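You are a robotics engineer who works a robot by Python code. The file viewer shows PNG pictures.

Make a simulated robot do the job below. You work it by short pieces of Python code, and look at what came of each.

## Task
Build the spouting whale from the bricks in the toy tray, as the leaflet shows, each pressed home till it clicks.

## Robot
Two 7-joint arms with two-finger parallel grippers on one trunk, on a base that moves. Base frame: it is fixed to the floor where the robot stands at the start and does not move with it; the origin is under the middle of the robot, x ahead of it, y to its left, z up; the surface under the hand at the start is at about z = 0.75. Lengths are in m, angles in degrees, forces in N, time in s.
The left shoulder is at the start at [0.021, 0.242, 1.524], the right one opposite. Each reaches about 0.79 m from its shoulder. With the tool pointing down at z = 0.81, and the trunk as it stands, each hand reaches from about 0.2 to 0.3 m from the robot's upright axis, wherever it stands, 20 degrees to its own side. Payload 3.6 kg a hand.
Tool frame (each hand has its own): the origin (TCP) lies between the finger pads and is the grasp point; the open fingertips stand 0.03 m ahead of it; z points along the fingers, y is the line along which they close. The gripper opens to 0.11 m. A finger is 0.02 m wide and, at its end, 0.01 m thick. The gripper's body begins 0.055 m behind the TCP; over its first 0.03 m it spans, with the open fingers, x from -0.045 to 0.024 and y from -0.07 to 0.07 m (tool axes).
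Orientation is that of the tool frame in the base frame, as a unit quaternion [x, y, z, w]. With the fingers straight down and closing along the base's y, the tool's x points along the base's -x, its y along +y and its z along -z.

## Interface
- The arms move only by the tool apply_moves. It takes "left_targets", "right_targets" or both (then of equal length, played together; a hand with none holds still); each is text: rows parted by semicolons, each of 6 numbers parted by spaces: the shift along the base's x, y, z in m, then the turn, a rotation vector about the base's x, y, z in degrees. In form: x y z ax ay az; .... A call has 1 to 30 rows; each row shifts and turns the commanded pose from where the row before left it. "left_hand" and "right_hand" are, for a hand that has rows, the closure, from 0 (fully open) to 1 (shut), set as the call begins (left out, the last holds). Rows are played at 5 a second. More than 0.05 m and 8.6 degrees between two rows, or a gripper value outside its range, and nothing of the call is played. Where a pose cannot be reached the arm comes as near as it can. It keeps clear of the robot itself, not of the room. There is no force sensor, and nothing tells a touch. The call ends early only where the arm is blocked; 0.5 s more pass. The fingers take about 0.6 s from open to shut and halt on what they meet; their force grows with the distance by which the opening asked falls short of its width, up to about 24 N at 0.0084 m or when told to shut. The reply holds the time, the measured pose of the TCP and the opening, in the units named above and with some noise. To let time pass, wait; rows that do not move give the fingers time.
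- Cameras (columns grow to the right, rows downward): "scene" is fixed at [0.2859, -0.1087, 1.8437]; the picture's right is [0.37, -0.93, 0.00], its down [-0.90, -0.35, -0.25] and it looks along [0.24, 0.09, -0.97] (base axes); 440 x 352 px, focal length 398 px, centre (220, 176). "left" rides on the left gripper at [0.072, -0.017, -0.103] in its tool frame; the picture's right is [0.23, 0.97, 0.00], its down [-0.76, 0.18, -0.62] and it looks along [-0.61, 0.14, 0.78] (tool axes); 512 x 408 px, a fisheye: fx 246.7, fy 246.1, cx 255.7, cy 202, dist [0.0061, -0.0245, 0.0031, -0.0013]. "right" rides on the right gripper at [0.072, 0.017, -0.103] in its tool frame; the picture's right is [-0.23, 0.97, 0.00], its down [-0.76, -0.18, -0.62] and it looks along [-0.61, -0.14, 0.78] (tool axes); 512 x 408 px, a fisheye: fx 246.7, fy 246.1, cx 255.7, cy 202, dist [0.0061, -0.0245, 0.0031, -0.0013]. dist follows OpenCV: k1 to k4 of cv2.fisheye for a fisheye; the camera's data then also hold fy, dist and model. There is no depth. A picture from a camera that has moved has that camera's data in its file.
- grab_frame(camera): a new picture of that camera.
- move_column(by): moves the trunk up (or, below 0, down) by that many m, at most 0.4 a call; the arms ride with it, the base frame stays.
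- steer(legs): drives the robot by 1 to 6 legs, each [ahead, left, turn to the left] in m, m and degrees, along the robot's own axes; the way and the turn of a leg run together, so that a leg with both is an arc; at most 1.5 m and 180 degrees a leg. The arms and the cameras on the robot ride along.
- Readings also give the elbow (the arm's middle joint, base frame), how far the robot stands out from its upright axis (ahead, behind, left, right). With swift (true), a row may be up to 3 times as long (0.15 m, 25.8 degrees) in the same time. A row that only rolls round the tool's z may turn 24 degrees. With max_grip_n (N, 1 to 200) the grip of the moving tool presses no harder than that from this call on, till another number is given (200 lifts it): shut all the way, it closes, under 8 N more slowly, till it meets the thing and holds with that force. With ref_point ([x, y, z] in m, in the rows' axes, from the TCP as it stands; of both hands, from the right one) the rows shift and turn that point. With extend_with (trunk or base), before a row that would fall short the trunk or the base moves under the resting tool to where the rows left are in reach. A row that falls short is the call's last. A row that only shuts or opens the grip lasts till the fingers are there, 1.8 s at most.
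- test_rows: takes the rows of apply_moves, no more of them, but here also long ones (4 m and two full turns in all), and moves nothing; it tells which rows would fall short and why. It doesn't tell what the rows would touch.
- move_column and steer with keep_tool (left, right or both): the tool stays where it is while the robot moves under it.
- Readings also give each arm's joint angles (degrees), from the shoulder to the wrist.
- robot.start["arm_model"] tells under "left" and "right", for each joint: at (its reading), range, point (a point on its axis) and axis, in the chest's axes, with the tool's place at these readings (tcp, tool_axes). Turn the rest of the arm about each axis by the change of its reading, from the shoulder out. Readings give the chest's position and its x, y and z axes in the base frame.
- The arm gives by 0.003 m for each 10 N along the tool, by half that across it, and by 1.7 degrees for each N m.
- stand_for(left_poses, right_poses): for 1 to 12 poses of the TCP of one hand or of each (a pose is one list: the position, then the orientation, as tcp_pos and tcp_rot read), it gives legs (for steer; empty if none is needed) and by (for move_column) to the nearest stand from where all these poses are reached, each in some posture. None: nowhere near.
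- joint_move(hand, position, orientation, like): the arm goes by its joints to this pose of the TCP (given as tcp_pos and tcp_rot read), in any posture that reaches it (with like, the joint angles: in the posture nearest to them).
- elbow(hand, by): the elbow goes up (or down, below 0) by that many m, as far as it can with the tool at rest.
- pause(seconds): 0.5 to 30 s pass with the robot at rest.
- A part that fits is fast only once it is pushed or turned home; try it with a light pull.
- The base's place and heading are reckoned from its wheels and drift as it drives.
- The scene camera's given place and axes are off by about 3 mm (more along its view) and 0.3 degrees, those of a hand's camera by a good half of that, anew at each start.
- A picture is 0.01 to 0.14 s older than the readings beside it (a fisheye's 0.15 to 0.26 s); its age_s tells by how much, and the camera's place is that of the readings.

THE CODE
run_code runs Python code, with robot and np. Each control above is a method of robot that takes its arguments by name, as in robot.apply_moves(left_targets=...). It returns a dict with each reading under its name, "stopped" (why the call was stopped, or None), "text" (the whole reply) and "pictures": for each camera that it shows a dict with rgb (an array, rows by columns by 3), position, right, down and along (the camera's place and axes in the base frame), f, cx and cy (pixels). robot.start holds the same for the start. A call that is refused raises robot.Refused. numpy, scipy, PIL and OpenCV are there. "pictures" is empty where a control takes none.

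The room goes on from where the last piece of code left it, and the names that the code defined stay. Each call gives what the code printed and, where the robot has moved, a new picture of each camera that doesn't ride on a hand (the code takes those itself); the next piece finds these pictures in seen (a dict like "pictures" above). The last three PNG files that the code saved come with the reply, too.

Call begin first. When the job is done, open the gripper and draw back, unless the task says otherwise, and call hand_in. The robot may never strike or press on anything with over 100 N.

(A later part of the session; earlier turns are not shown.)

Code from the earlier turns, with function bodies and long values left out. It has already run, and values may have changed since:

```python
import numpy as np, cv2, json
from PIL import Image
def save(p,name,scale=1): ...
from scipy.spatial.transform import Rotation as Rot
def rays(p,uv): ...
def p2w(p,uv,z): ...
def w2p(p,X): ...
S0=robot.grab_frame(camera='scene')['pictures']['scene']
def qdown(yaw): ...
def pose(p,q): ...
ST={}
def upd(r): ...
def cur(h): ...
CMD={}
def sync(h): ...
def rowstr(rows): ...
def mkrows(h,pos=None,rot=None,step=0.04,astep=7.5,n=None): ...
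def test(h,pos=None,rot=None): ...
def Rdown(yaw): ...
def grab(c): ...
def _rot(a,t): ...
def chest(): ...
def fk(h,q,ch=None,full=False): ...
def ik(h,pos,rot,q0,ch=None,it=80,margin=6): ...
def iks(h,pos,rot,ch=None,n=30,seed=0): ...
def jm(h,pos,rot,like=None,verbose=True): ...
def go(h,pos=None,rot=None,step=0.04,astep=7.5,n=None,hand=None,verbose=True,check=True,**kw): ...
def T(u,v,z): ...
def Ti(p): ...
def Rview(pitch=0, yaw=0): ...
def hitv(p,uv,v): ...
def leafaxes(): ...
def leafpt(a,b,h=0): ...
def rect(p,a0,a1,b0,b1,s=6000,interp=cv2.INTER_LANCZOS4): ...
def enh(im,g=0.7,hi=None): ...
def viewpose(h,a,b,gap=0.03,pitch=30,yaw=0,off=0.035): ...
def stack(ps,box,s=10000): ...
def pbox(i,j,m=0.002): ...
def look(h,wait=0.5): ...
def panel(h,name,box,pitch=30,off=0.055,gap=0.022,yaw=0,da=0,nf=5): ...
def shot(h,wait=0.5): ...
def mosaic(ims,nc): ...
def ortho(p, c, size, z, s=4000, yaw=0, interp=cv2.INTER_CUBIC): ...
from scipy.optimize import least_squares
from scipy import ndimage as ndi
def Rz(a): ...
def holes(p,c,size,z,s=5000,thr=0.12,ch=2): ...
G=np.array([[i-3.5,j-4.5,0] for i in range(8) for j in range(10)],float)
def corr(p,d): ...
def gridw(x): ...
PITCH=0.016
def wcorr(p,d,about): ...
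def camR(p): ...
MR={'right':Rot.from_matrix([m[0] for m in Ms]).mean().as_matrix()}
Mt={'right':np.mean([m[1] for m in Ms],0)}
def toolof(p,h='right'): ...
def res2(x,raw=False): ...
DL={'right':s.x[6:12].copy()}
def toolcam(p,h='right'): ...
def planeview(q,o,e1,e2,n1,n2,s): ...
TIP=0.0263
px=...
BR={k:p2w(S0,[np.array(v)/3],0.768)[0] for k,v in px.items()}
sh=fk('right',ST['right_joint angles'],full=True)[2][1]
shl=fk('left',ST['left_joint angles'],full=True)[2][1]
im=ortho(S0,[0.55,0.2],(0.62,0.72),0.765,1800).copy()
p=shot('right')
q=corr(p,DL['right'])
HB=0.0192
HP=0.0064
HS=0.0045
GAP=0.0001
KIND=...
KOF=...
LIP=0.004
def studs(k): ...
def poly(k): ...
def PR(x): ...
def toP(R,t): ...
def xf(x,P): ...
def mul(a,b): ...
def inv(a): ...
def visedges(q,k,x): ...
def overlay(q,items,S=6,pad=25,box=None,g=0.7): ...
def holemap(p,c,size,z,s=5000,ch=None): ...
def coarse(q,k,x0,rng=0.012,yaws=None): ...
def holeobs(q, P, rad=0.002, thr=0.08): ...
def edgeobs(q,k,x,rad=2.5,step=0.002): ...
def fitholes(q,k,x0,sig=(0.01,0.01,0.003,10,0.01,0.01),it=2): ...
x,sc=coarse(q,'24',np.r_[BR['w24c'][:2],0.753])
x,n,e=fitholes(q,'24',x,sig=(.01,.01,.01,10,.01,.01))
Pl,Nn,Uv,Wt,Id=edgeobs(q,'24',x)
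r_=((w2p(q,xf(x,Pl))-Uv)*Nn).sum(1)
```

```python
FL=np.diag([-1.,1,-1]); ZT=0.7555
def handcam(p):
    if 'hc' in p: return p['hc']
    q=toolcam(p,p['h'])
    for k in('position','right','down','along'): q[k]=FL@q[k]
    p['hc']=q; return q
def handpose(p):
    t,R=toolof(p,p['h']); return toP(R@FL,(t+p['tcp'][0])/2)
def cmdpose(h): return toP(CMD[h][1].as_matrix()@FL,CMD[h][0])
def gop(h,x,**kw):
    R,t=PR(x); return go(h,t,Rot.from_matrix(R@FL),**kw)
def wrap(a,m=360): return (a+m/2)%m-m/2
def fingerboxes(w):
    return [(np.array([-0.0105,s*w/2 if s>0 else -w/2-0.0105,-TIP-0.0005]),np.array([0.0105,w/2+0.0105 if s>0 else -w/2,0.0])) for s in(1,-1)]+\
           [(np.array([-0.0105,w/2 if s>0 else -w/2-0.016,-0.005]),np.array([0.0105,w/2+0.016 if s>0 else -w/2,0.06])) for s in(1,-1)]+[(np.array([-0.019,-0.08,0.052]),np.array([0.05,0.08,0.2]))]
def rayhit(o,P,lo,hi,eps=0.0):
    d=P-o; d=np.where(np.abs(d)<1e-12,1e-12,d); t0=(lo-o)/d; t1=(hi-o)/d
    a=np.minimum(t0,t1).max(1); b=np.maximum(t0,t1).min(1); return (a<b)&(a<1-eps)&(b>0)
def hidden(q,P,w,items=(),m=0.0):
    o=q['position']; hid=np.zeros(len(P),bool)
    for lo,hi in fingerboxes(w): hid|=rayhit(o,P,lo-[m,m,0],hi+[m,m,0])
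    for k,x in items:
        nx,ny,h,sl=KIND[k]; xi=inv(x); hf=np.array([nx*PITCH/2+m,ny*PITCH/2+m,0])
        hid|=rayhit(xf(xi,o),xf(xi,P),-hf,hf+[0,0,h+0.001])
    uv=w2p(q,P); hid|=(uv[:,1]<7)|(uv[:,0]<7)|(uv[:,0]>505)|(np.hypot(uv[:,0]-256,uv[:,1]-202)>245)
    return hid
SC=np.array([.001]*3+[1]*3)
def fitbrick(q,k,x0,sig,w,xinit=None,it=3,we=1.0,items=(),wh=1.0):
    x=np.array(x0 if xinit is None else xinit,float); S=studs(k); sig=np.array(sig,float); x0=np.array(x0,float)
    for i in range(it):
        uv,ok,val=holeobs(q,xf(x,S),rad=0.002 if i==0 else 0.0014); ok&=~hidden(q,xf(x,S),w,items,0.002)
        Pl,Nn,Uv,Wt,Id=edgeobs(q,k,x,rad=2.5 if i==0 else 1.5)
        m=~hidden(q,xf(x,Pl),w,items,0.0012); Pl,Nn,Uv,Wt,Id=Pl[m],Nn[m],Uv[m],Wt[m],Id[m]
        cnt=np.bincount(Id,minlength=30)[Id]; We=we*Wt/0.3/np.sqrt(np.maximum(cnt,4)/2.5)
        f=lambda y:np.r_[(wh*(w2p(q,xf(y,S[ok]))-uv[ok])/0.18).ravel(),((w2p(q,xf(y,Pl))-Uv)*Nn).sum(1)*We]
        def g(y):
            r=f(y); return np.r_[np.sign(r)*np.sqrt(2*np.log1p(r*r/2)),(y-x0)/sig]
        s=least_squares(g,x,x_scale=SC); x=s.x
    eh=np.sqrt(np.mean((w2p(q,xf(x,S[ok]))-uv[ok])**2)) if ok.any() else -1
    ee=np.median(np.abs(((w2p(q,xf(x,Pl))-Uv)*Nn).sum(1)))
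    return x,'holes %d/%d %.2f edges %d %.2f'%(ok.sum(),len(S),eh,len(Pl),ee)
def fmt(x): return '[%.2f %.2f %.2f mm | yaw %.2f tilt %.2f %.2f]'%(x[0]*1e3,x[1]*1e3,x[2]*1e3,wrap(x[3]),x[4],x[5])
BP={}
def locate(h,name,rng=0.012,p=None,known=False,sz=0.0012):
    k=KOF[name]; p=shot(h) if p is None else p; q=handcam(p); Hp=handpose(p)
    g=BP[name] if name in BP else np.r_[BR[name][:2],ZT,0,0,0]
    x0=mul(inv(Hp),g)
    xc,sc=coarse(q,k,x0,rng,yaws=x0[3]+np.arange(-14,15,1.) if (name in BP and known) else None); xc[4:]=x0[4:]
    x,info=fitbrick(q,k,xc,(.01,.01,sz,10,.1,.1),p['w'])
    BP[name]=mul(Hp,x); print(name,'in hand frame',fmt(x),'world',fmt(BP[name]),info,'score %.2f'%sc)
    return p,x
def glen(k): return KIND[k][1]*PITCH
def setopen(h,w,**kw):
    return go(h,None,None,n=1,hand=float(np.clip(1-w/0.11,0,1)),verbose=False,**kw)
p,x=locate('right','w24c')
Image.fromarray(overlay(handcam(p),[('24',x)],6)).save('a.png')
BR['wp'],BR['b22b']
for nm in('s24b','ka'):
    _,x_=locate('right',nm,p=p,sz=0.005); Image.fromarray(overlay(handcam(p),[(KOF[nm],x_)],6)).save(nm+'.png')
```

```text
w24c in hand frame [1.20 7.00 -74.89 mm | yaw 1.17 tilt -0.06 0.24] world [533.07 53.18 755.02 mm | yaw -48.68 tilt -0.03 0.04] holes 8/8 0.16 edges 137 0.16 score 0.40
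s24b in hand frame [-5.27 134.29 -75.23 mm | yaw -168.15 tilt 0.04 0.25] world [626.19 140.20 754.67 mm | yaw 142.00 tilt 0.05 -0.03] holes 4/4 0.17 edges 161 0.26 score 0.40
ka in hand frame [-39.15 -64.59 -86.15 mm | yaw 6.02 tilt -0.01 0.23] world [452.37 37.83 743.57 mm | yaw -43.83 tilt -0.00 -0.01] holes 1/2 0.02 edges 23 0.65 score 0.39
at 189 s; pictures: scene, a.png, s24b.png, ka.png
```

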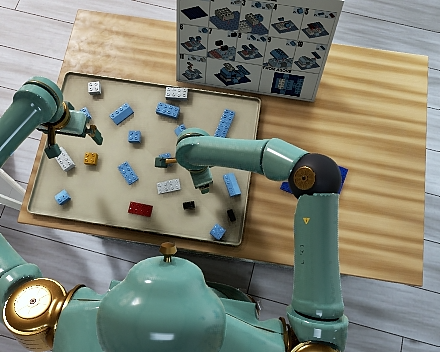

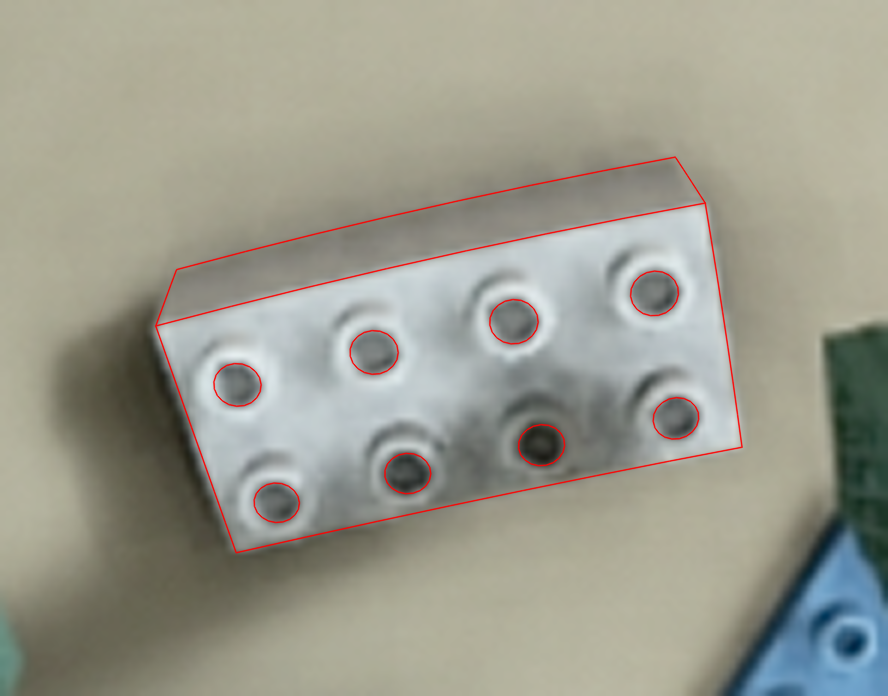

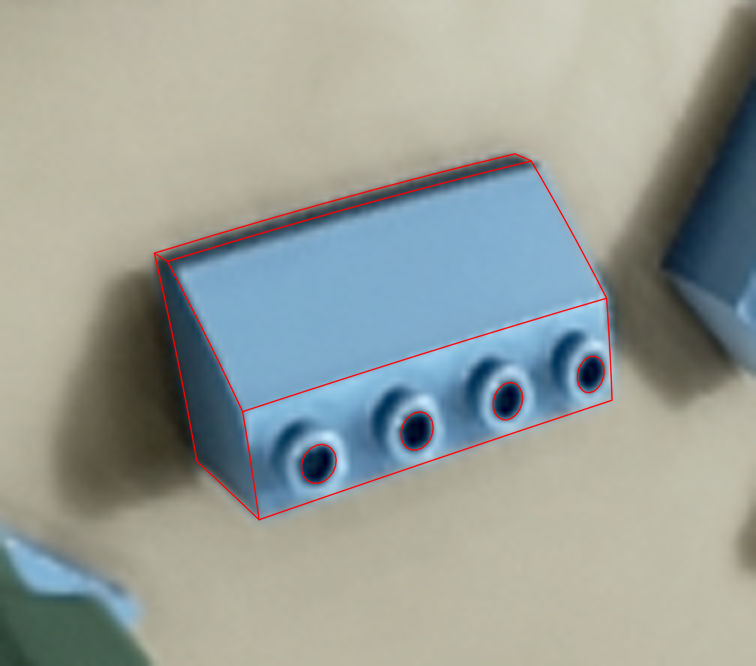

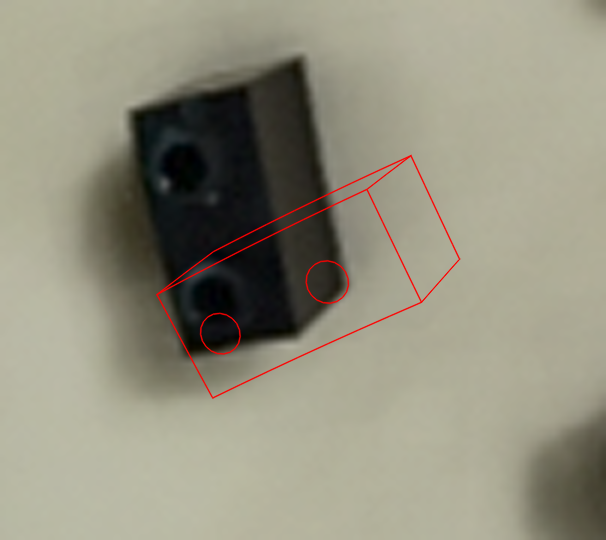

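```python
del BP['ka']; ZT=0.7550
HELD={}
def shift(h,D,**kw):
    # move the commanded hand pose by D (in the hand frame)
    return gop(h,mul(cmdpose(h),D),**kw)
def pick(h,name,grip=0.009,dx=0.0,extra=0.014,force=200,hov=0.012,lift=0.05,rel=None,close=True):
    # hand hovers near the brick already; grip = fingertip height over brick's underside; dx = brick centre in hand x
    k=KOF[name]; setopen(h,min(0.11,glen(k)+extra))
    Hc=cmdpose(h); b=BP[name].copy(); m=90 if k=='22' else 180
    yaw=Hc[3]+wrap(b[3]-Hc[3],m)
    if k=='22': BP[name][3]=yaw
    zt=KIND[k][2]+HS+hov
    gop(h,np.r_[b[:2]-(Rz(yaw)@[dx,0,0])[:2],ZT+TIP+zt,yaw,0,0],verbose=False)
    for z in (grip+0.004,grip):
        p,x=locate(h,name,0.005,known=True)
        c=cmdpose(h); dyaw=wrap(x[3],m); d=Rz(c[3])@(x[:3]-Rz(dyaw)@[dx,0,-TIP-z])
        gop(h,np.r_[c[:3]+d,c[3]+dyaw,0,0],step=0.01,verbose=False)
    p,x=locate(h,name,0.004,known=True)
    if not close: return p,x
    return closeon(h,name,x,force,lift)
def inhand(h,p=None,sig=(.003,.0008,.001,.4,.4,1.0),verbose=True):
    name,x0=HELD[h]; k=KOF[name]; p=shot(h) if p is None else p
    x,info=fitbrick(handcam(p),k,x0,sig,p['w'])
    if verbose: print('held',name,fmt(x),'tip above underside %.1f'%((-TIP-x[2])*1e3),info,'w',p['w'])
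    return p,x
def closeon(h,name,x,force=200,lift=0.05):
    k=KOF[name]
    go(h,None,None,n=1,hand=1.0,max_grip_n=8,verbose=False)
    go(h,None,None,n=3,hand=1.0,max_grip_n=force,verbose=False)
    go(h,CMD[h][0]+[0,0,0.008],step=0.004,verbose=False)
    go(h,CMD[h][0]+[0,0,lift-0.008],step=0.02,verbose=False)
    x=x.copy(); x[1]=0; x[3]=round(x[3]/90)*90; x[4]=0; HELD[h]=(name,x)
    p,x=inhand(h); HELD[h]=(name,x)
    Image.fromarray(overlay(handcam(p),[(k,x)],6)).save('held.png')
    return p,x
p,x=pick('right','w24c')
```

```text
w24c in hand frame [0.82 0.27 -62.16 mm | yaw -0.05 tilt -0.04 0.10] world [532.45 53.08 754.92 mm | yaw -48.84 tilt -0.08 0.09] holes 8/8 0.18 edges 135 0.18 score 0.40
w24c in hand frame [0.19 1.67 -39.00 mm | yaw -0.08 tilt -0.19 0.17] world [533.41 54.14 755.36 mm | yaw -48.85 tilt -0.13 0.15] holes 8/8 0.28 edges 134 0.17 score 0.40
w24c in hand frame [-0.60 -0.72 -35.36 mm | yaw -0.12 tilt -0.21 0.16] world [534.16 53.83 755.54 mm | yaw -48.97 tilt -0.16 0.18] holes 8/8 0.31 edges 137 0.19 score 0.40
held w24c [-0.32 -0.13 -35.08 mm | yaw -0.23 tilt -0.18 -0.16] tip above underside 8.8 holes 8/8 0.15 edges 93 0.26 w 0.0629
at 198 s; pictures: scene, held.png
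```

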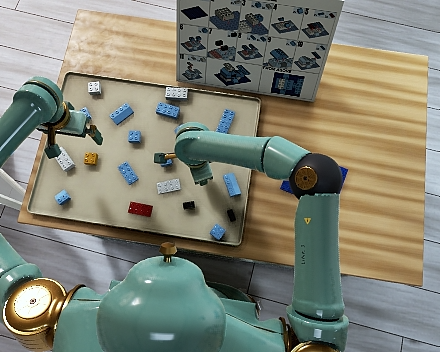

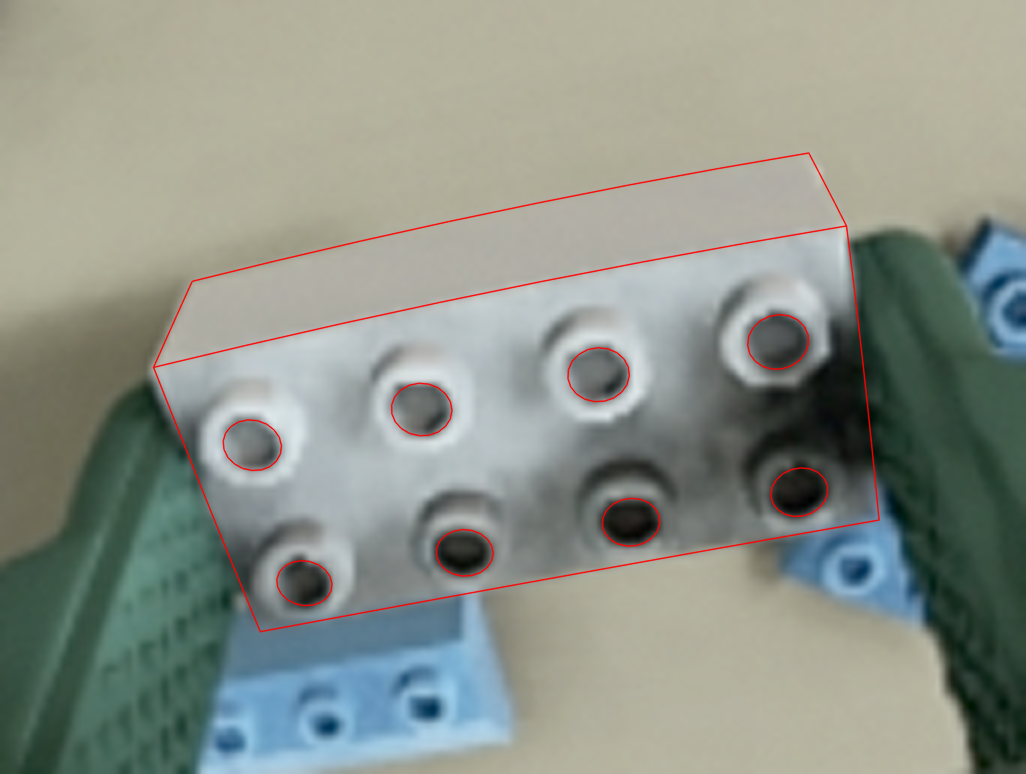

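```python
def tgt(X0,X1,Y0,Y1,z,yaw): return np.array([((Y0+Y1)/2-4)*PITCH,(5-(X0+X1)/2)*PITCH,z*HP,yaw,0,0])
TG={'W1':('24',tgt(1,5,4,6,0,0)),'W2':('24',tgt(1,5,2,4,0,0)),'W3':('24',tgt(5,7,2,6,0,90)),'T1':('22',tgt(7,9,3,5,0,90)),
'F1':('s22',tgt(3,5,6,8,0,0)),'F2':('s22',tgt(3,5,0,2,0,180)),
'P1':('p24',tgt(3,7,4,6,3,0)),'P2':('p24',tgt(3,7,2,4,3,0)),'RP':('p24',tgt(1,3,2,6,3,90)),
'C':('22',tgt(3,5,3,5,4,0)),'T2':('22',tgt(7,9,3,5,3,90)),'K1':('12',tgt(3,5,5,6,4,0)),'K2':('12',tgt(3,5,2,3,4,0)),
'B':('24',tgt(1,3,2,6,4,90)),'S1':('s24',tgt(5,7,2,6,4,-90)),'S2':('s24',tgt(1,3,2,6,7,90)),'S3':('s24',tgt(3,5,2,6,7,-90)),
'TP':('p26',tgt(8,10,1,7,6,90)),'SP':('22',tgt(2,4,3,5,10,90)),'WP':('p24',tgt(2,4,2,6,13,90))}
DONE=[]
PL=np.array([0.6466,-0.2509,0.7616-HS,-1.12,0,0])
def modelstuds(names):
    P=np.vstack([G*PITCH+[0,0,HS]]+[xf(TG[n][1],studs(TG[n][0])) for n in names]); own=np.array(['base']*80+[n for n in names for _ in studs(TG[n][0])])
    keep=np.ones(len(P),bool)
    for n in names:
        k,x=TG[n]; nx,ny,h,sl=KIND[k]; L=xf(inv(x),P)
        keep&=~((np.abs(L[:,0])<nx*PITCH/2)&(np.abs(L[:,1])<ny*PITCH/2)&(L[:,2]<h))
    return P[keep],own[keep]
def fitplate(p,held=None,names=None,extra=(),x0=None,verbose=False,rng=0.004):
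    global PL
    names=DONE if names is None else names
    q=handcam(p); Hp=handpose(p); x0=mul(inv(Hp),PL) if x0 is None else x0; x=x0.copy(); P,own=modelstuds(names)
    for it,rad in enumerate((rng,0.002,0.0012)):
        items=[(TG[n][0],mul(x,TG[n][1])) for n in list(names)+list(extra)]+([held] if held else [])
        W=xf(x,P); vis=~hidden(q,W,p['w'],items,0.004 if it==0 else 0.003)
        uv,ok,val=holeobs(q,W[vis],rad=rad,thr=0.15); Pv=P[vis][ok]; uv=uv[ok]
        def g(y):
            r=((w2p(q,xf(y,Pv))-uv)/(1.0 if it==0 else 0.2)).ravel(); return np.r_[np.sign(r)*np.sqrt(2*np.log1p(r*r/2)),(y-x0)/[.005,.005,.001,3,.25,.25]]
        x=least_squares(g,x,x_scale=SC).x
    e=np.linalg.norm(w2p(q,xf(x,Pv))-uv,axis=1); n=int((e<0.6).sum())
    info='plate studs %d/%d med %.2f'%(n,vis.sum(),np.median(e))
    if n<8 or n<0.5*vis.sum(): raise RuntimeError('bad plate fit '+info)
    w=mul(Hp,x); moved=np.linalg.norm(w[:2]-PL[:2])
    if verbose or moved>0.002: print('plate',fmt(w),info,'moved %.1f'%(moved*1e3))
    PL=np.r_[w[:2],PL[2],w[3],0,0]
    return x,info
def outline(p):
    # plate pose from its dark blue outline (guards against an error of a whole stud)
    q=corr(p,DL[p['h']]); im=ortho(q,PL,(0.2,0.23),PL[2],4000,PL[3]).copy()
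    cv2.rectangle(im,(int((0.115-0.08)*4000),int((0.1-0.064)*4000)),(int((0.115+0.08)*4000),int((0.1+0.064)*4000)),(255,0,0),1); return im
def measure(h,t,p=None,verbose=True,refit=True,sig=(.002,.0006,.001,.3,.3,1.0)):
    p=shot(h) if p is None else p; k=TG[t][0]
    xb=inhand(h,p,sig,verbose=False)[1] if refit else HELD[h][1]
    xpl,info=fitplate(p,(k,xb))
    g=mul(xpl,TG[t][1]); m=360 if KIND[k][3] else (90 if k=='22' else 180)
    n=round(wrap(xb[3]-g[3])/m)*m; g=mul(g,[0,0,0,n,0,0])
    e=mul(inv(mul(g,[0,0,0,-g[3],0,0])),mul(xb,[0,0,0,-g[3],0,0]))   # brick relative to its target, in hand-like axes
    if verbose: print(t,'err',fmt(e),'| in hand',fmt(xb),info)
    return dict(p=p,xb=xb,xpl=xpl,g=g,e=e,k=k)
def showm(M,name='a.png',S=5):
    q=handcam(M['p']); Image.fromarray(overlay(q,[(M['k'],M['xb']),(M['k'],M['g'])],S,45)).save(name)
def handfor(h,t,yaw,dz):
    # world hand pose that puts the held brick dz over its target; yaw = wished hand yaw (approx.)
    k=TG[t][0]; xb=HELD[h][1]; g=mul(PL,TG[t][1]); m=360 if KIND[k][3] else (90 if k=='22' else 180)
    g[3]+=round(wrap(yaw+xb[3]-g[3])/m)*m; g[2]+=dz
    return mul(g,inv(xb))
def servo(h,t,dz,tol=0.00035,n=4,gain=1.0,verbose=True):
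    for i in range(n+1):
        M=measure(h,t,verbose=verbose); e=M['e']
        if (np.hypot(e[0],e[1])<tol and abs(e[3])<0.3 and abs(e[2]-dz)<0.0012 and np.hypot(e[4],e[5])<0.7) or i==n: break
        D=mul(mul(M['g'],[0,0,dz,0,0,0]),inv(M['xb']))
        shift(h,D*gain,step=0.01,verbose=False)
    return M
go('right',CMD['right'][0]+[0,0,0.02])
x=handfor('right','W1',0,0.05); print(fmt(x)); gop('right',x)
p=shot('right'); fitplate(p,('24',HELD['right'][1]),verbose=True); Image.fromarray(outline(p)).save('b.png')
gop('right',handfor('right','W1',0,0.012),step=0.02)
M=servo('right','W1',0.008); showm(M)
```

```text
right at [0.5358 0.0526 0.8602] err mm [ 0.6 -1.1 -0.2] deg [-0.16  0.2  -0.12] w 0.0629 t 199.1
[663.64 -219.20 842.18 mm | yaw -0.89 tilt 0.18 0.16]
right at [ 0.6635 -0.2205  0.843 ] err mm [-0.1 -1.3  0.8] deg [-0.18 -0.05 -0.03] w 0.0629 t 201.4
plate [646.65 -251.42 757.84 mm | yaw -1.07 tilt 0.00 0.02] plate studs 55/55 med 0.12 moved 0.5
right at [ 0.6627 -0.2192  0.8065] err mm [-1.   0.5  2.3] deg [-0.06 -0.05 -0.19] w 0.0629 t 202.7
W1 err [-1.75 -0.97 13.92 mm | yaw 0.02 tilt 0.13 0.26] | in hand [-0.40 -0.22 -34.87 mm | yaw -0.12 tilt -0.02 0.12] plate studs 51/53 med 0.16
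W1 err [0.50 0.02 8.08 mm | yaw 0.11 tilt 0.22 -0.11] | in hand [-0.39 -0.24 -34.82 mm | yaw -0.08 tilt -0.07 0.03] plate studs 53/53 med 0.15
W1 err [0.07 -0.28 7.53 mm | yaw 0.06 tilt 0.20 -0.11] | in hand [-0.38 -0.24 -34.83 mm | yaw -0.10 tilt -0.07 -0.02] plate studs 50/52 med 0.17
at 205 s; pictures: scene, b.png, a.png
```

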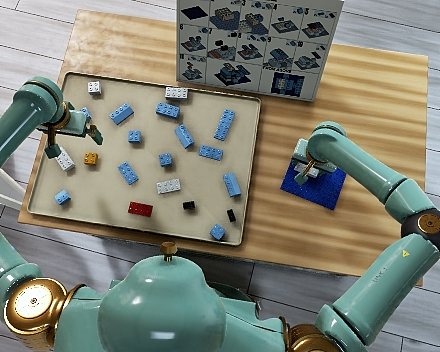

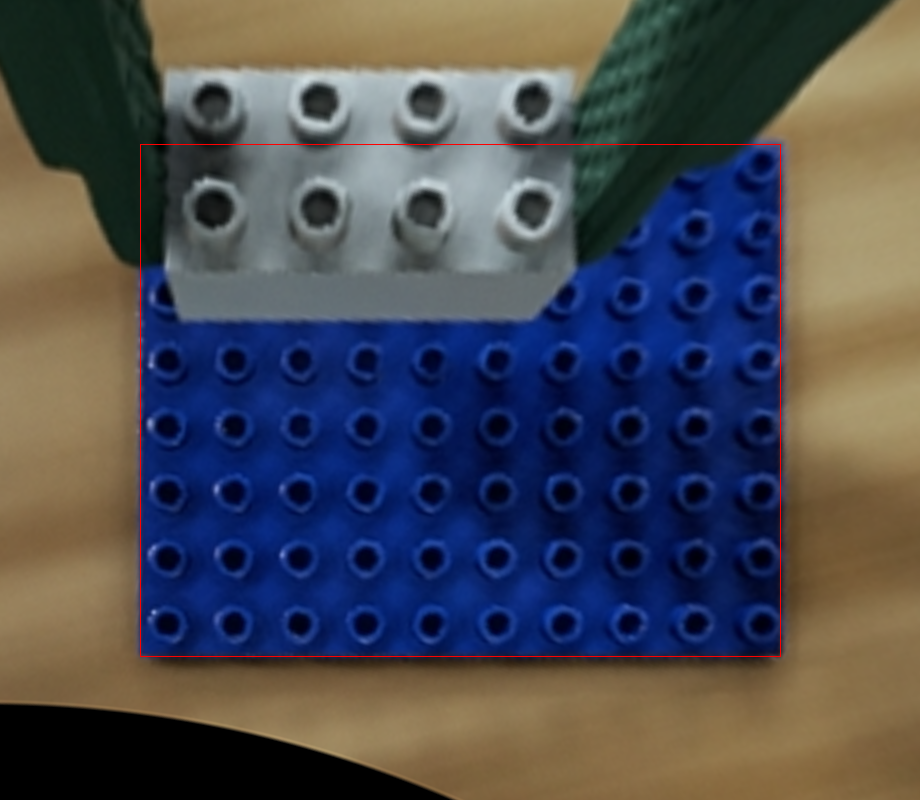

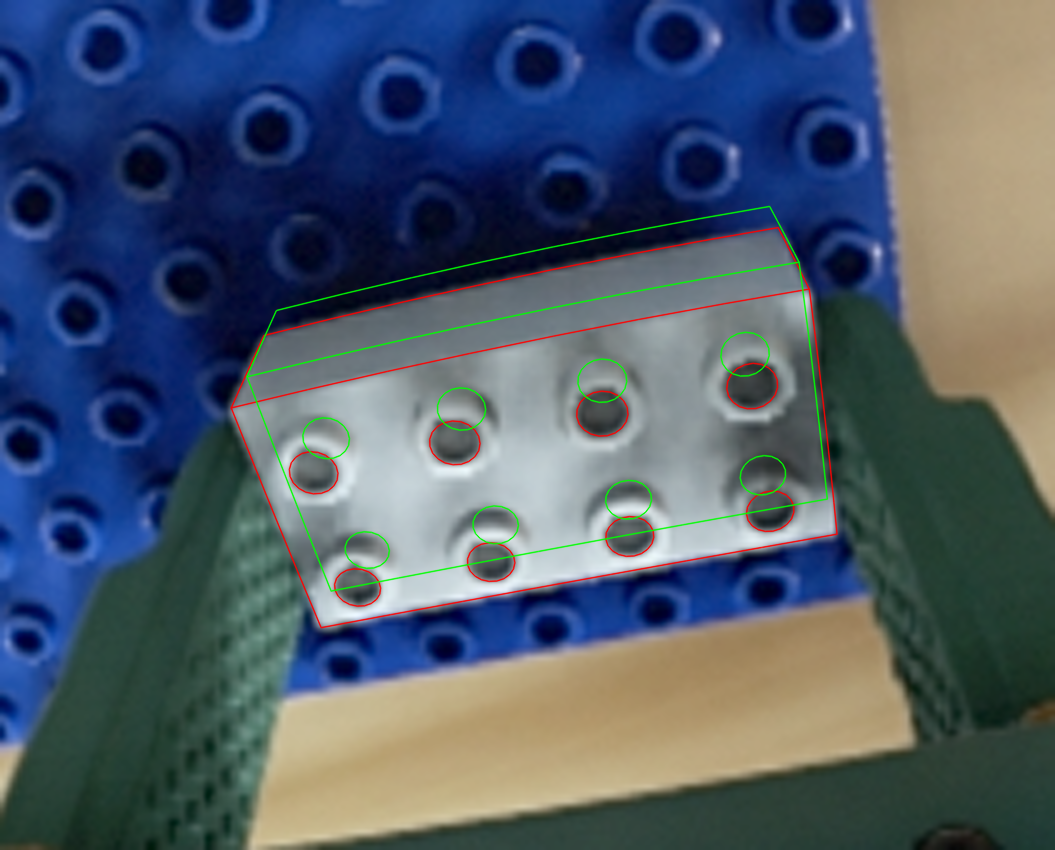

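```python
zc=M['e'][2]
for i in range(7):
    go('right',CMD['right'][0]+[0,0,-0.002],verbose=False); zc-=0.002
    print('cmd dz %.1f'%(zc*1e3),'read-cmd',np.round((cur('right')[0]-CMD['right'][0])*1e3,1),end=' '); M=measure('right','W1')
showm(M)
```

```text
cmd dz 5.5 read-cmd [-1.  -1.5  2.5] W1 err [0.14 -0.55 6.15 mm | yaw 0.08 tilt -0.24 -0.25] | in hand [-0.39 -0.23 -34.81 mm | yaw -0.08 tilt -0.06 -0.00] plate studs 51/52 med 0.19
cmd dz 3.5 read-cmd [-2.  -0.2  1.7] W1 err [-0.19 0.20 3.76 mm | yaw 0.07 tilt -0.24 -0.20] | in hand [-0.40 -0.24 -34.81 mm | yaw -0.09 tilt -0.06 0.04] plate studs 49/52 med 0.18
cmd dz 1.5 read-cmd [-1.2  0.7  3.3] W1 err [0.20 -0.18 3.40 mm | yaw -0.04 tilt -0.23 -0.28] | in hand [-0.38 -0.25 -34.82 mm | yaw -0.09 tilt -0.05 0.01] plate studs 50/52 med 0.18
cmd dz -0.5 read-cmd [-1.   0.8  5.2] W1 err [0.19 -0.17 3.22 mm | yaw -0.03 tilt -0.23 -0.29] | in hand [-0.39 -0.24 -34.82 mm | yaw -0.08 tilt -0.06 -0.01] plate studs 49/52 med 0.20
cmd dz -2.5 read-cmd [-0.7  1.   7. ] W1 err [0.23 -0.18 2.99 mm | yaw -0.06 tilt -0.27 -0.26] | in hand [-0.36 -0.26 -34.86 mm | yaw -0.11 tilt -0.09 -0.02] plate studs 50/52 med 0.19
cmd dz -4.5 read-cmd [-0.7  1.   8.8] W1 err [0.23 -0.17 2.85 mm | yaw -0.00 tilt -0.28 -0.27] | in hand [-0.37 -0.27 -34.82 mm | yaw -0.05 tilt -0.09 -0.00] plate studs 49/52 med 0.18
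cmd dz -6.5 read-cmd [-1.1 -0.8 11.1] W1 err [0.23 -0.16 2.62 mm | yaw -0.04 tilt -0.17 -0.48] | in hand [-0.36 -0.25 -34.84 mm | yaw -0.10 tilt -0.05 -0.01] plate studs 49/52 med 0.18
at 212 s; pictures: scene, a.png
```

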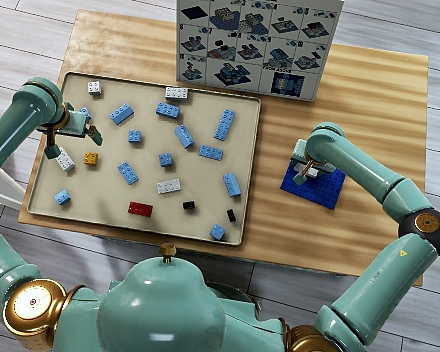

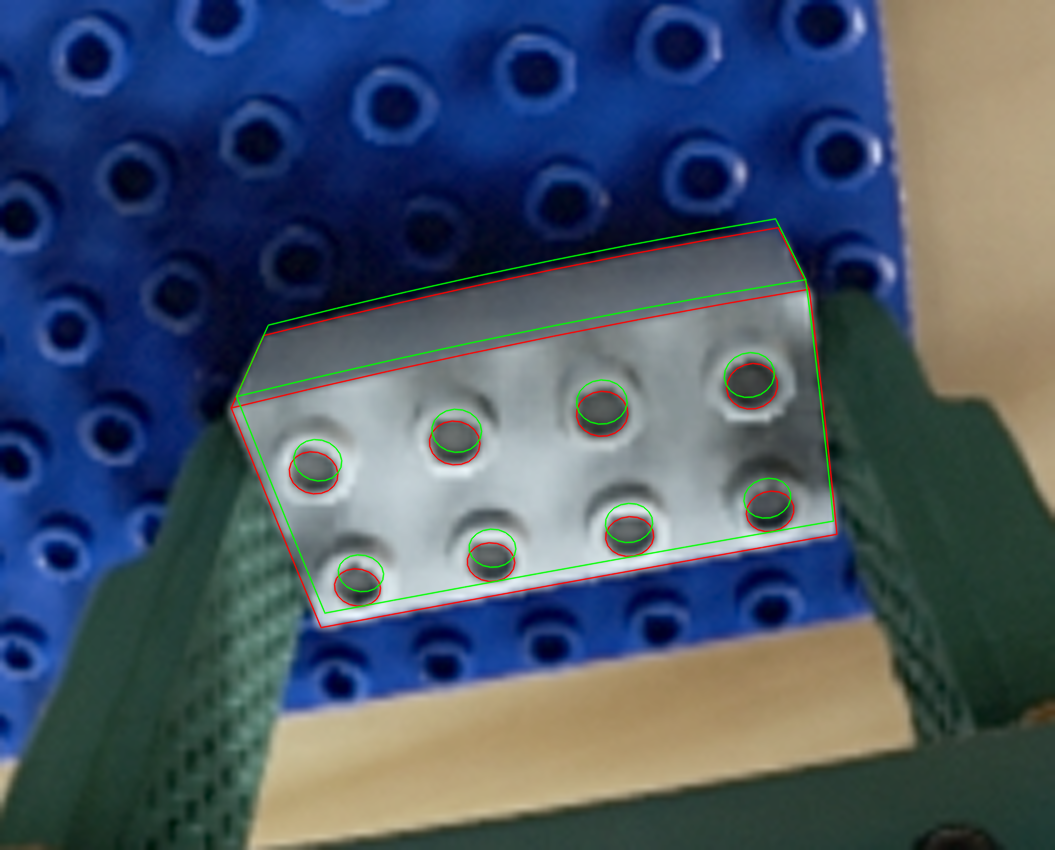

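```python
for i in range(4):
    go('right',CMD['right'][0]+[0,0,-0.002],verbose=False); zc-=0.002
    print('cmd dz %.1f'%(zc*1e3),'read-cmd',np.round((cur('right')[0]-CMD['right'][0])*1e3,1),end=' '); M=measure('right','W1',sig=(.002,.0006,.003,.3,.3,1.0))
    if M['e'][2]<0.0007: break
showm(M)
```

```text
cmd dz -8.5 read-cmd [ 0.2 -0.7  9.6] W1 err [0.30 -0.18 -0.18 mm | yaw -0.10 tilt -0.17 -0.30] | in hand [-0.33 -0.26 -34.87 mm | yaw -0.13 tilt -0.07 -0.07] plate studs 49/52 med 0.20
at 213 s; pictures: scene, a.png
```

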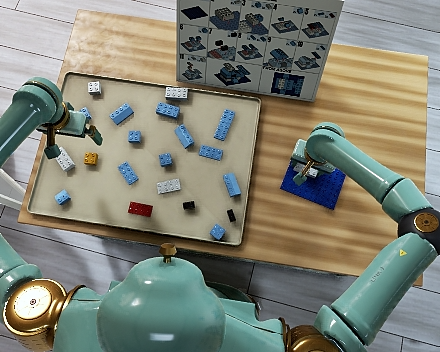

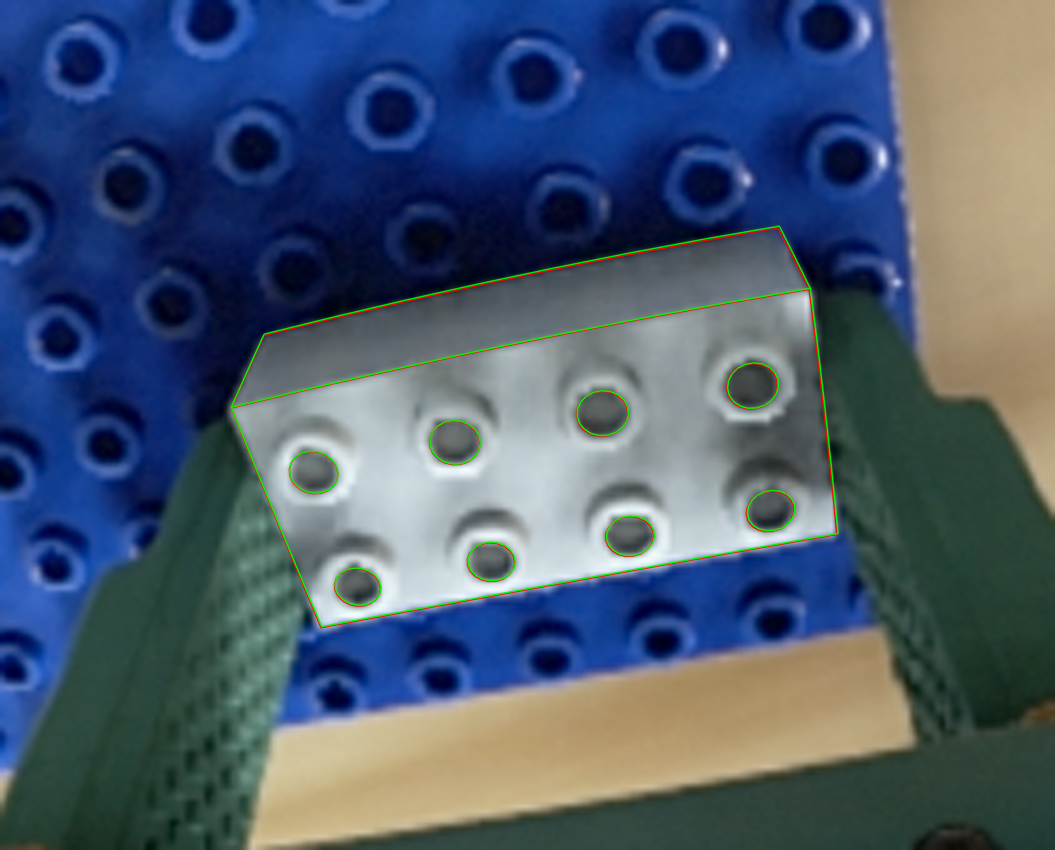

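```python
def release(h,t,zc,extra=0.010,lift=0.04):
    go(h,CMD[h][0]+[0,0,-zc-0.0015],step=0.004,verbose=False)
    k=TG[t][0]; setopen(h,min(0.11,glen(k)+extra)); upd(robot.pause(seconds=0.5))
    go(h,CMD[h][0]+[0,0,lift],step=0.02,verbose=False); HELD.pop(h,None)
def check(h,t,name='chk.png',p=None,S=5):
    p=shot(h) if p is None else p; k=TG[t][0]; q=handcam(p)
    names=[n for n in DONE if n!=t]
    xpl,info=fitplate(p,names=names,extra=[t]); g=mul(xpl,TG[t][1])
    items=[(TG[n][0],mul(xpl,TG[n][1])) for n in names]
    x,inf2=fitbrick(q,k,g,(.0005,.0005,.004,.5,2,2),p['w'],items=[],we=0.7)
    e=mul(inv(g),x); print('check',t,fmt(e),inf2,info)
    Image.fromarray(overlay(q,[(k,g)],S,50)).save(name); return e
release('right','W1',zc); e=check('right','W1'); DONE.append('W1')
```

```text
check W1 [0.07 -0.13 -0.06 mm | yaw -0.04 tilt -0.14 0.13] holes 8/8 0.11 edges 141 0.14 plate studs 55/56 med 0.12
at 216 s; pictures: scene, chk.png
```

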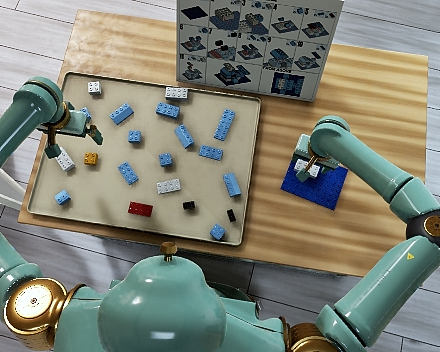

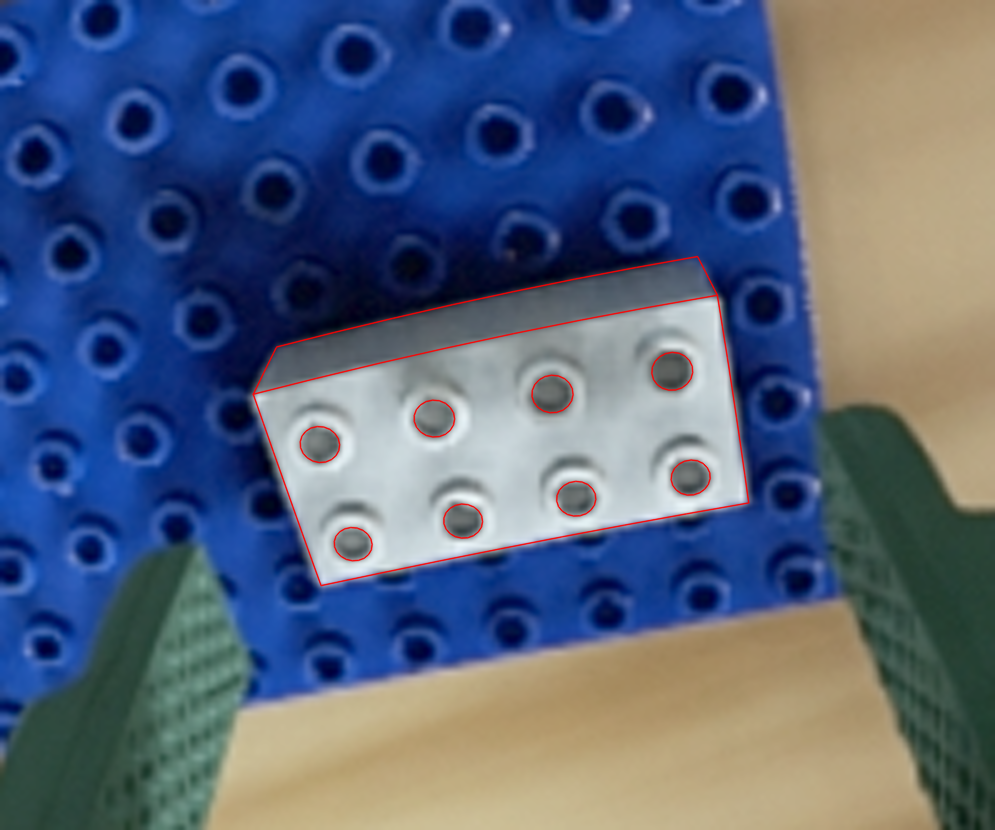

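```python
go('right',[0.62,-0.28,0.88])
MR['left']=Rot.from_matrix(np.array([[0.2275,0.9738,-0.0004],[-0.7615,0.1777,-0.6233],[-0.6069,0.1421,0.782]]).T).as_matrix(); Mt['left']=np.array([0.0723,-0.0168,-0.1033]); DL['left']=np.zeros(6)
go('left',[0.50,0.30,0.86],Rdown(0)); print(ST['left_joint angles'])
pL=shot('left')
def fingerview(p,name):
    q=toolcam(p,p['h']); ims=[]
    for y in(-0.055,0.055):
        im=enh(planeview(q,[-0.025,y,0.045],[1,0,0],[0,0,-1],500,600,10000),0.55,200).copy()
        cv2.rectangle(im,(160,187),(350,700),(255,0,0),1); ims.append(im)
    im=enh(planeview(q,[0.01,-0.075,0.04],[0,1,0],[0,0,-1],1500,350,10000),0.55,200).copy()
    for y in (-p['w']/2,p['w']/2):
        x=int((y+0.075)*10000); cv2.line(im,(x,0),(x,350),(255,0,0),1)
    cv2.line(im,(0,137),(1500,137),(255,0,0),1)
    Image.fromarray(np.vstack([np.hstack(ims+[np.zeros((600,500,3),np.uint8)]),im])).save(name)
fingerview(pL,'a.png'); save(pL,'b.png',2)
```

```text
right at [ 0.6199 -0.2799  0.8796] err mm [-0.1  0.1 -0.4] deg [ 0.05 -0.13  0.05] w 0.0739 t 217.2
left at [0.4984 0.2995 0.8615] err mm [-1.6 -0.5  1.5] deg [0.23 0.11 0.  ] w 0.1099 t 218.4
[65.6, 49.2, -48.6, 106.4, 120.2, -135.4, 83.3]
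at 219 s; pictures: scene, a.png, b.png
```

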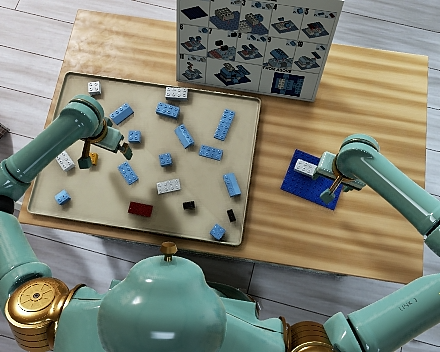

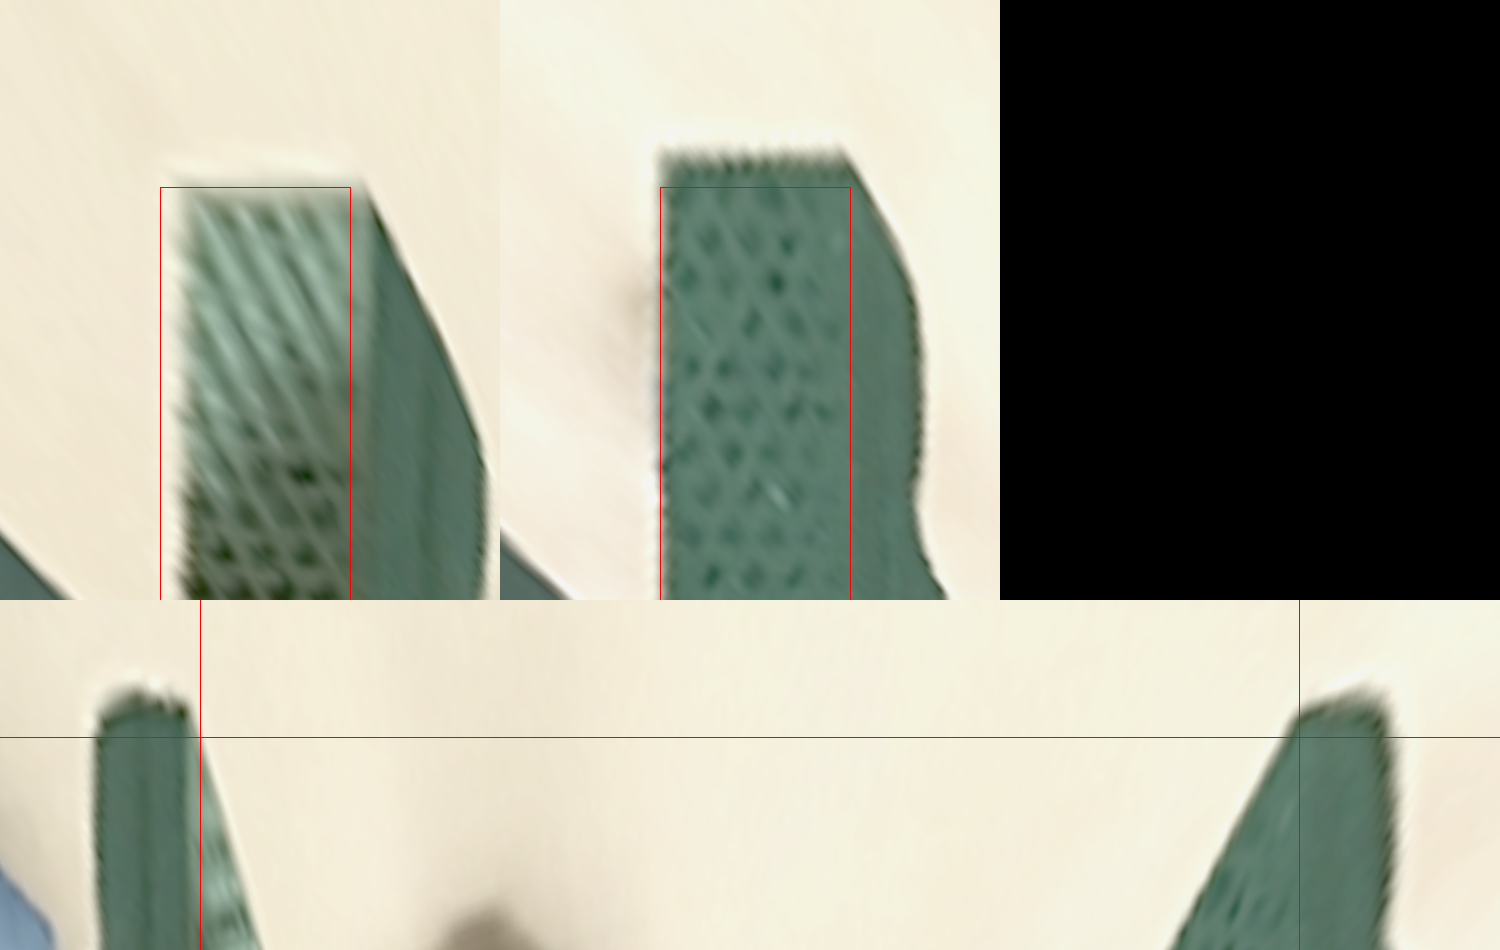

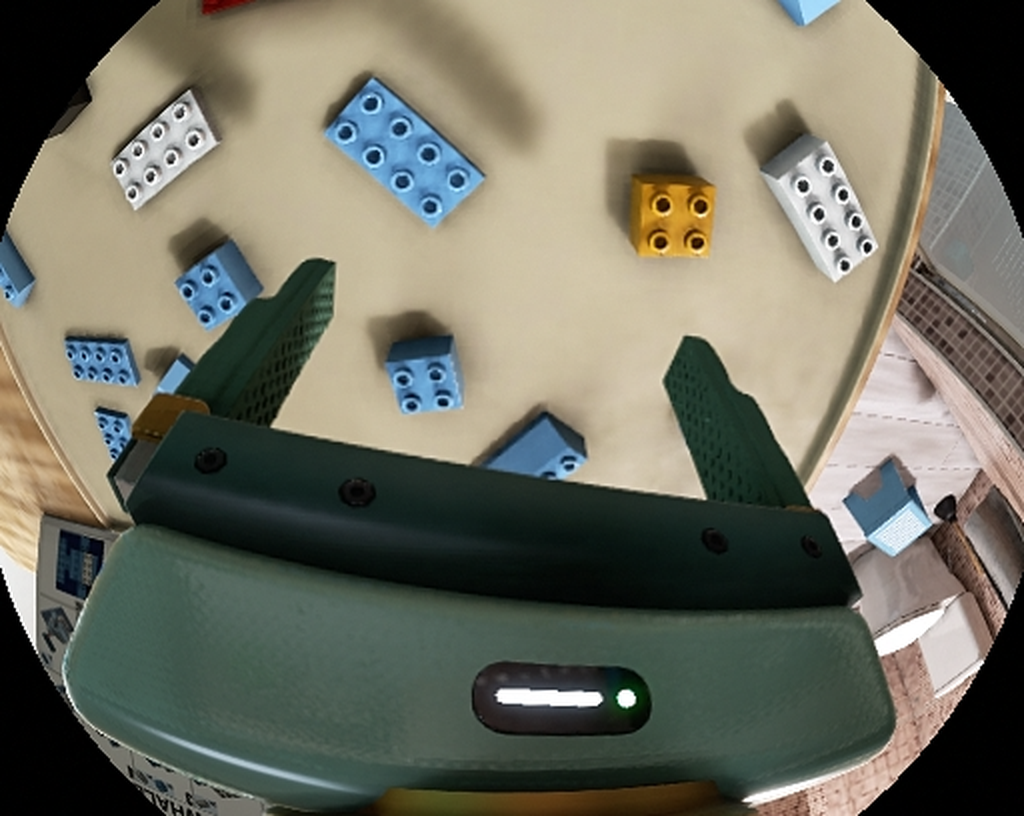

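```python
q=toolcam(pL,'left')
obs=w2p(q,np.array([[-0.0062,-0.055,0.0255],[0.0122,-0.055,0.0255],[-0.0088,0.055,0.0295],[0.0095,0.055,0.0295]]))
tr=np.array([[-0.0088,-0.055,TIP],[0.0098,-0.055,TIP],[-0.0088,0.055,TIP],[0.0098,0.055,TIP]])
s=least_squares(lambda d:np.r_[(w2p(corr(q,d),tr)-obs).ravel()/0.3,d[3:]/0.002],np.zeros(6),x_scale=0.001); print(s.x[:3]*1000,np.degrees(s.x[3:]),s.fun)
DL['left']=s.x.copy(); pL.pop('hc',None)
for k in BR: BR[k][:2]+=[0.004,0.003]
ims=[]
for nm in('w24b','y22','p24b','b22a','b22b','wp'):
    _,x_=locate('left',nm,p=pL,sz=0.005); ims.append(overlay(handcam(pL),[(KOF[nm],x_)],4,15))
Image.fromarray(mosaic(ims,3)).save('a.png')
```

```text
[ 0.565   1.9462 -0.8084] [ 0.0086  0.0303 -0.1281] [-0.0999  0.0116  0.0338  0.9874 -0.4878  0.495   0.6619 -1.5334  0.0749  0.2644 -1.1175]
w24b in hand frame [-62.39 135.31 -107.18 mm | yaw 148.65 tilt -0.04 -0.11] world [435.39 434.53 753.38 mm | yaw 148.67 tilt 0.04 0.01] holes 8/8 0.09 edges 155 0.12 score 0.40
y22 in hand frame [-31.91 63.06 -106.62 mm | yaw 16.91 tilt -0.08 -0.13] world [465.89 362.29 753.77 mm | yaw 16.92 tilt 0.00 -0.01] holes 4/4 0.09 edges 112 0.12 score 0.40
p24b in hand frame [-30.16 -52.10 -105.33 mm | yaw 146.61 tilt -0.09 -0.12] world [467.67 247.13 754.90 mm | yaw 146.63 tilt -0.01 -0.00] holes 8/8 0.06 edges 93 0.18 score 0.40
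b22a in hand frame [76.10 -25.49 -106.44 mm | yaw 20.98 tilt -0.10 -0.12] world [573.92 273.77 753.60 mm | yaw 20.99 tilt -0.02 -0.01] holes 4/4 0.08 edges 108 0.25 score 0.40
b22b in hand frame [44.15 -138.45 -105.73 mm | yaw 35.87 tilt -0.08 -0.13] world [542.01 160.79 754.22 mm | yaw 35.89 tilt 0.00 -0.01] holes 3/4 0.21 edges 85 0.25 score 0.40
wp in hand frame [-23.19 -175.42 -104.83 mm | yaw 33.86 tilt -0.12 -0.11] world [474.69 123.81 755.21 mm | yaw 33.88 tilt -0.04 0.01] holes 8/8 0.13 edges 137 0.34 score 0.40
at 219 s; pictures: a.png
```

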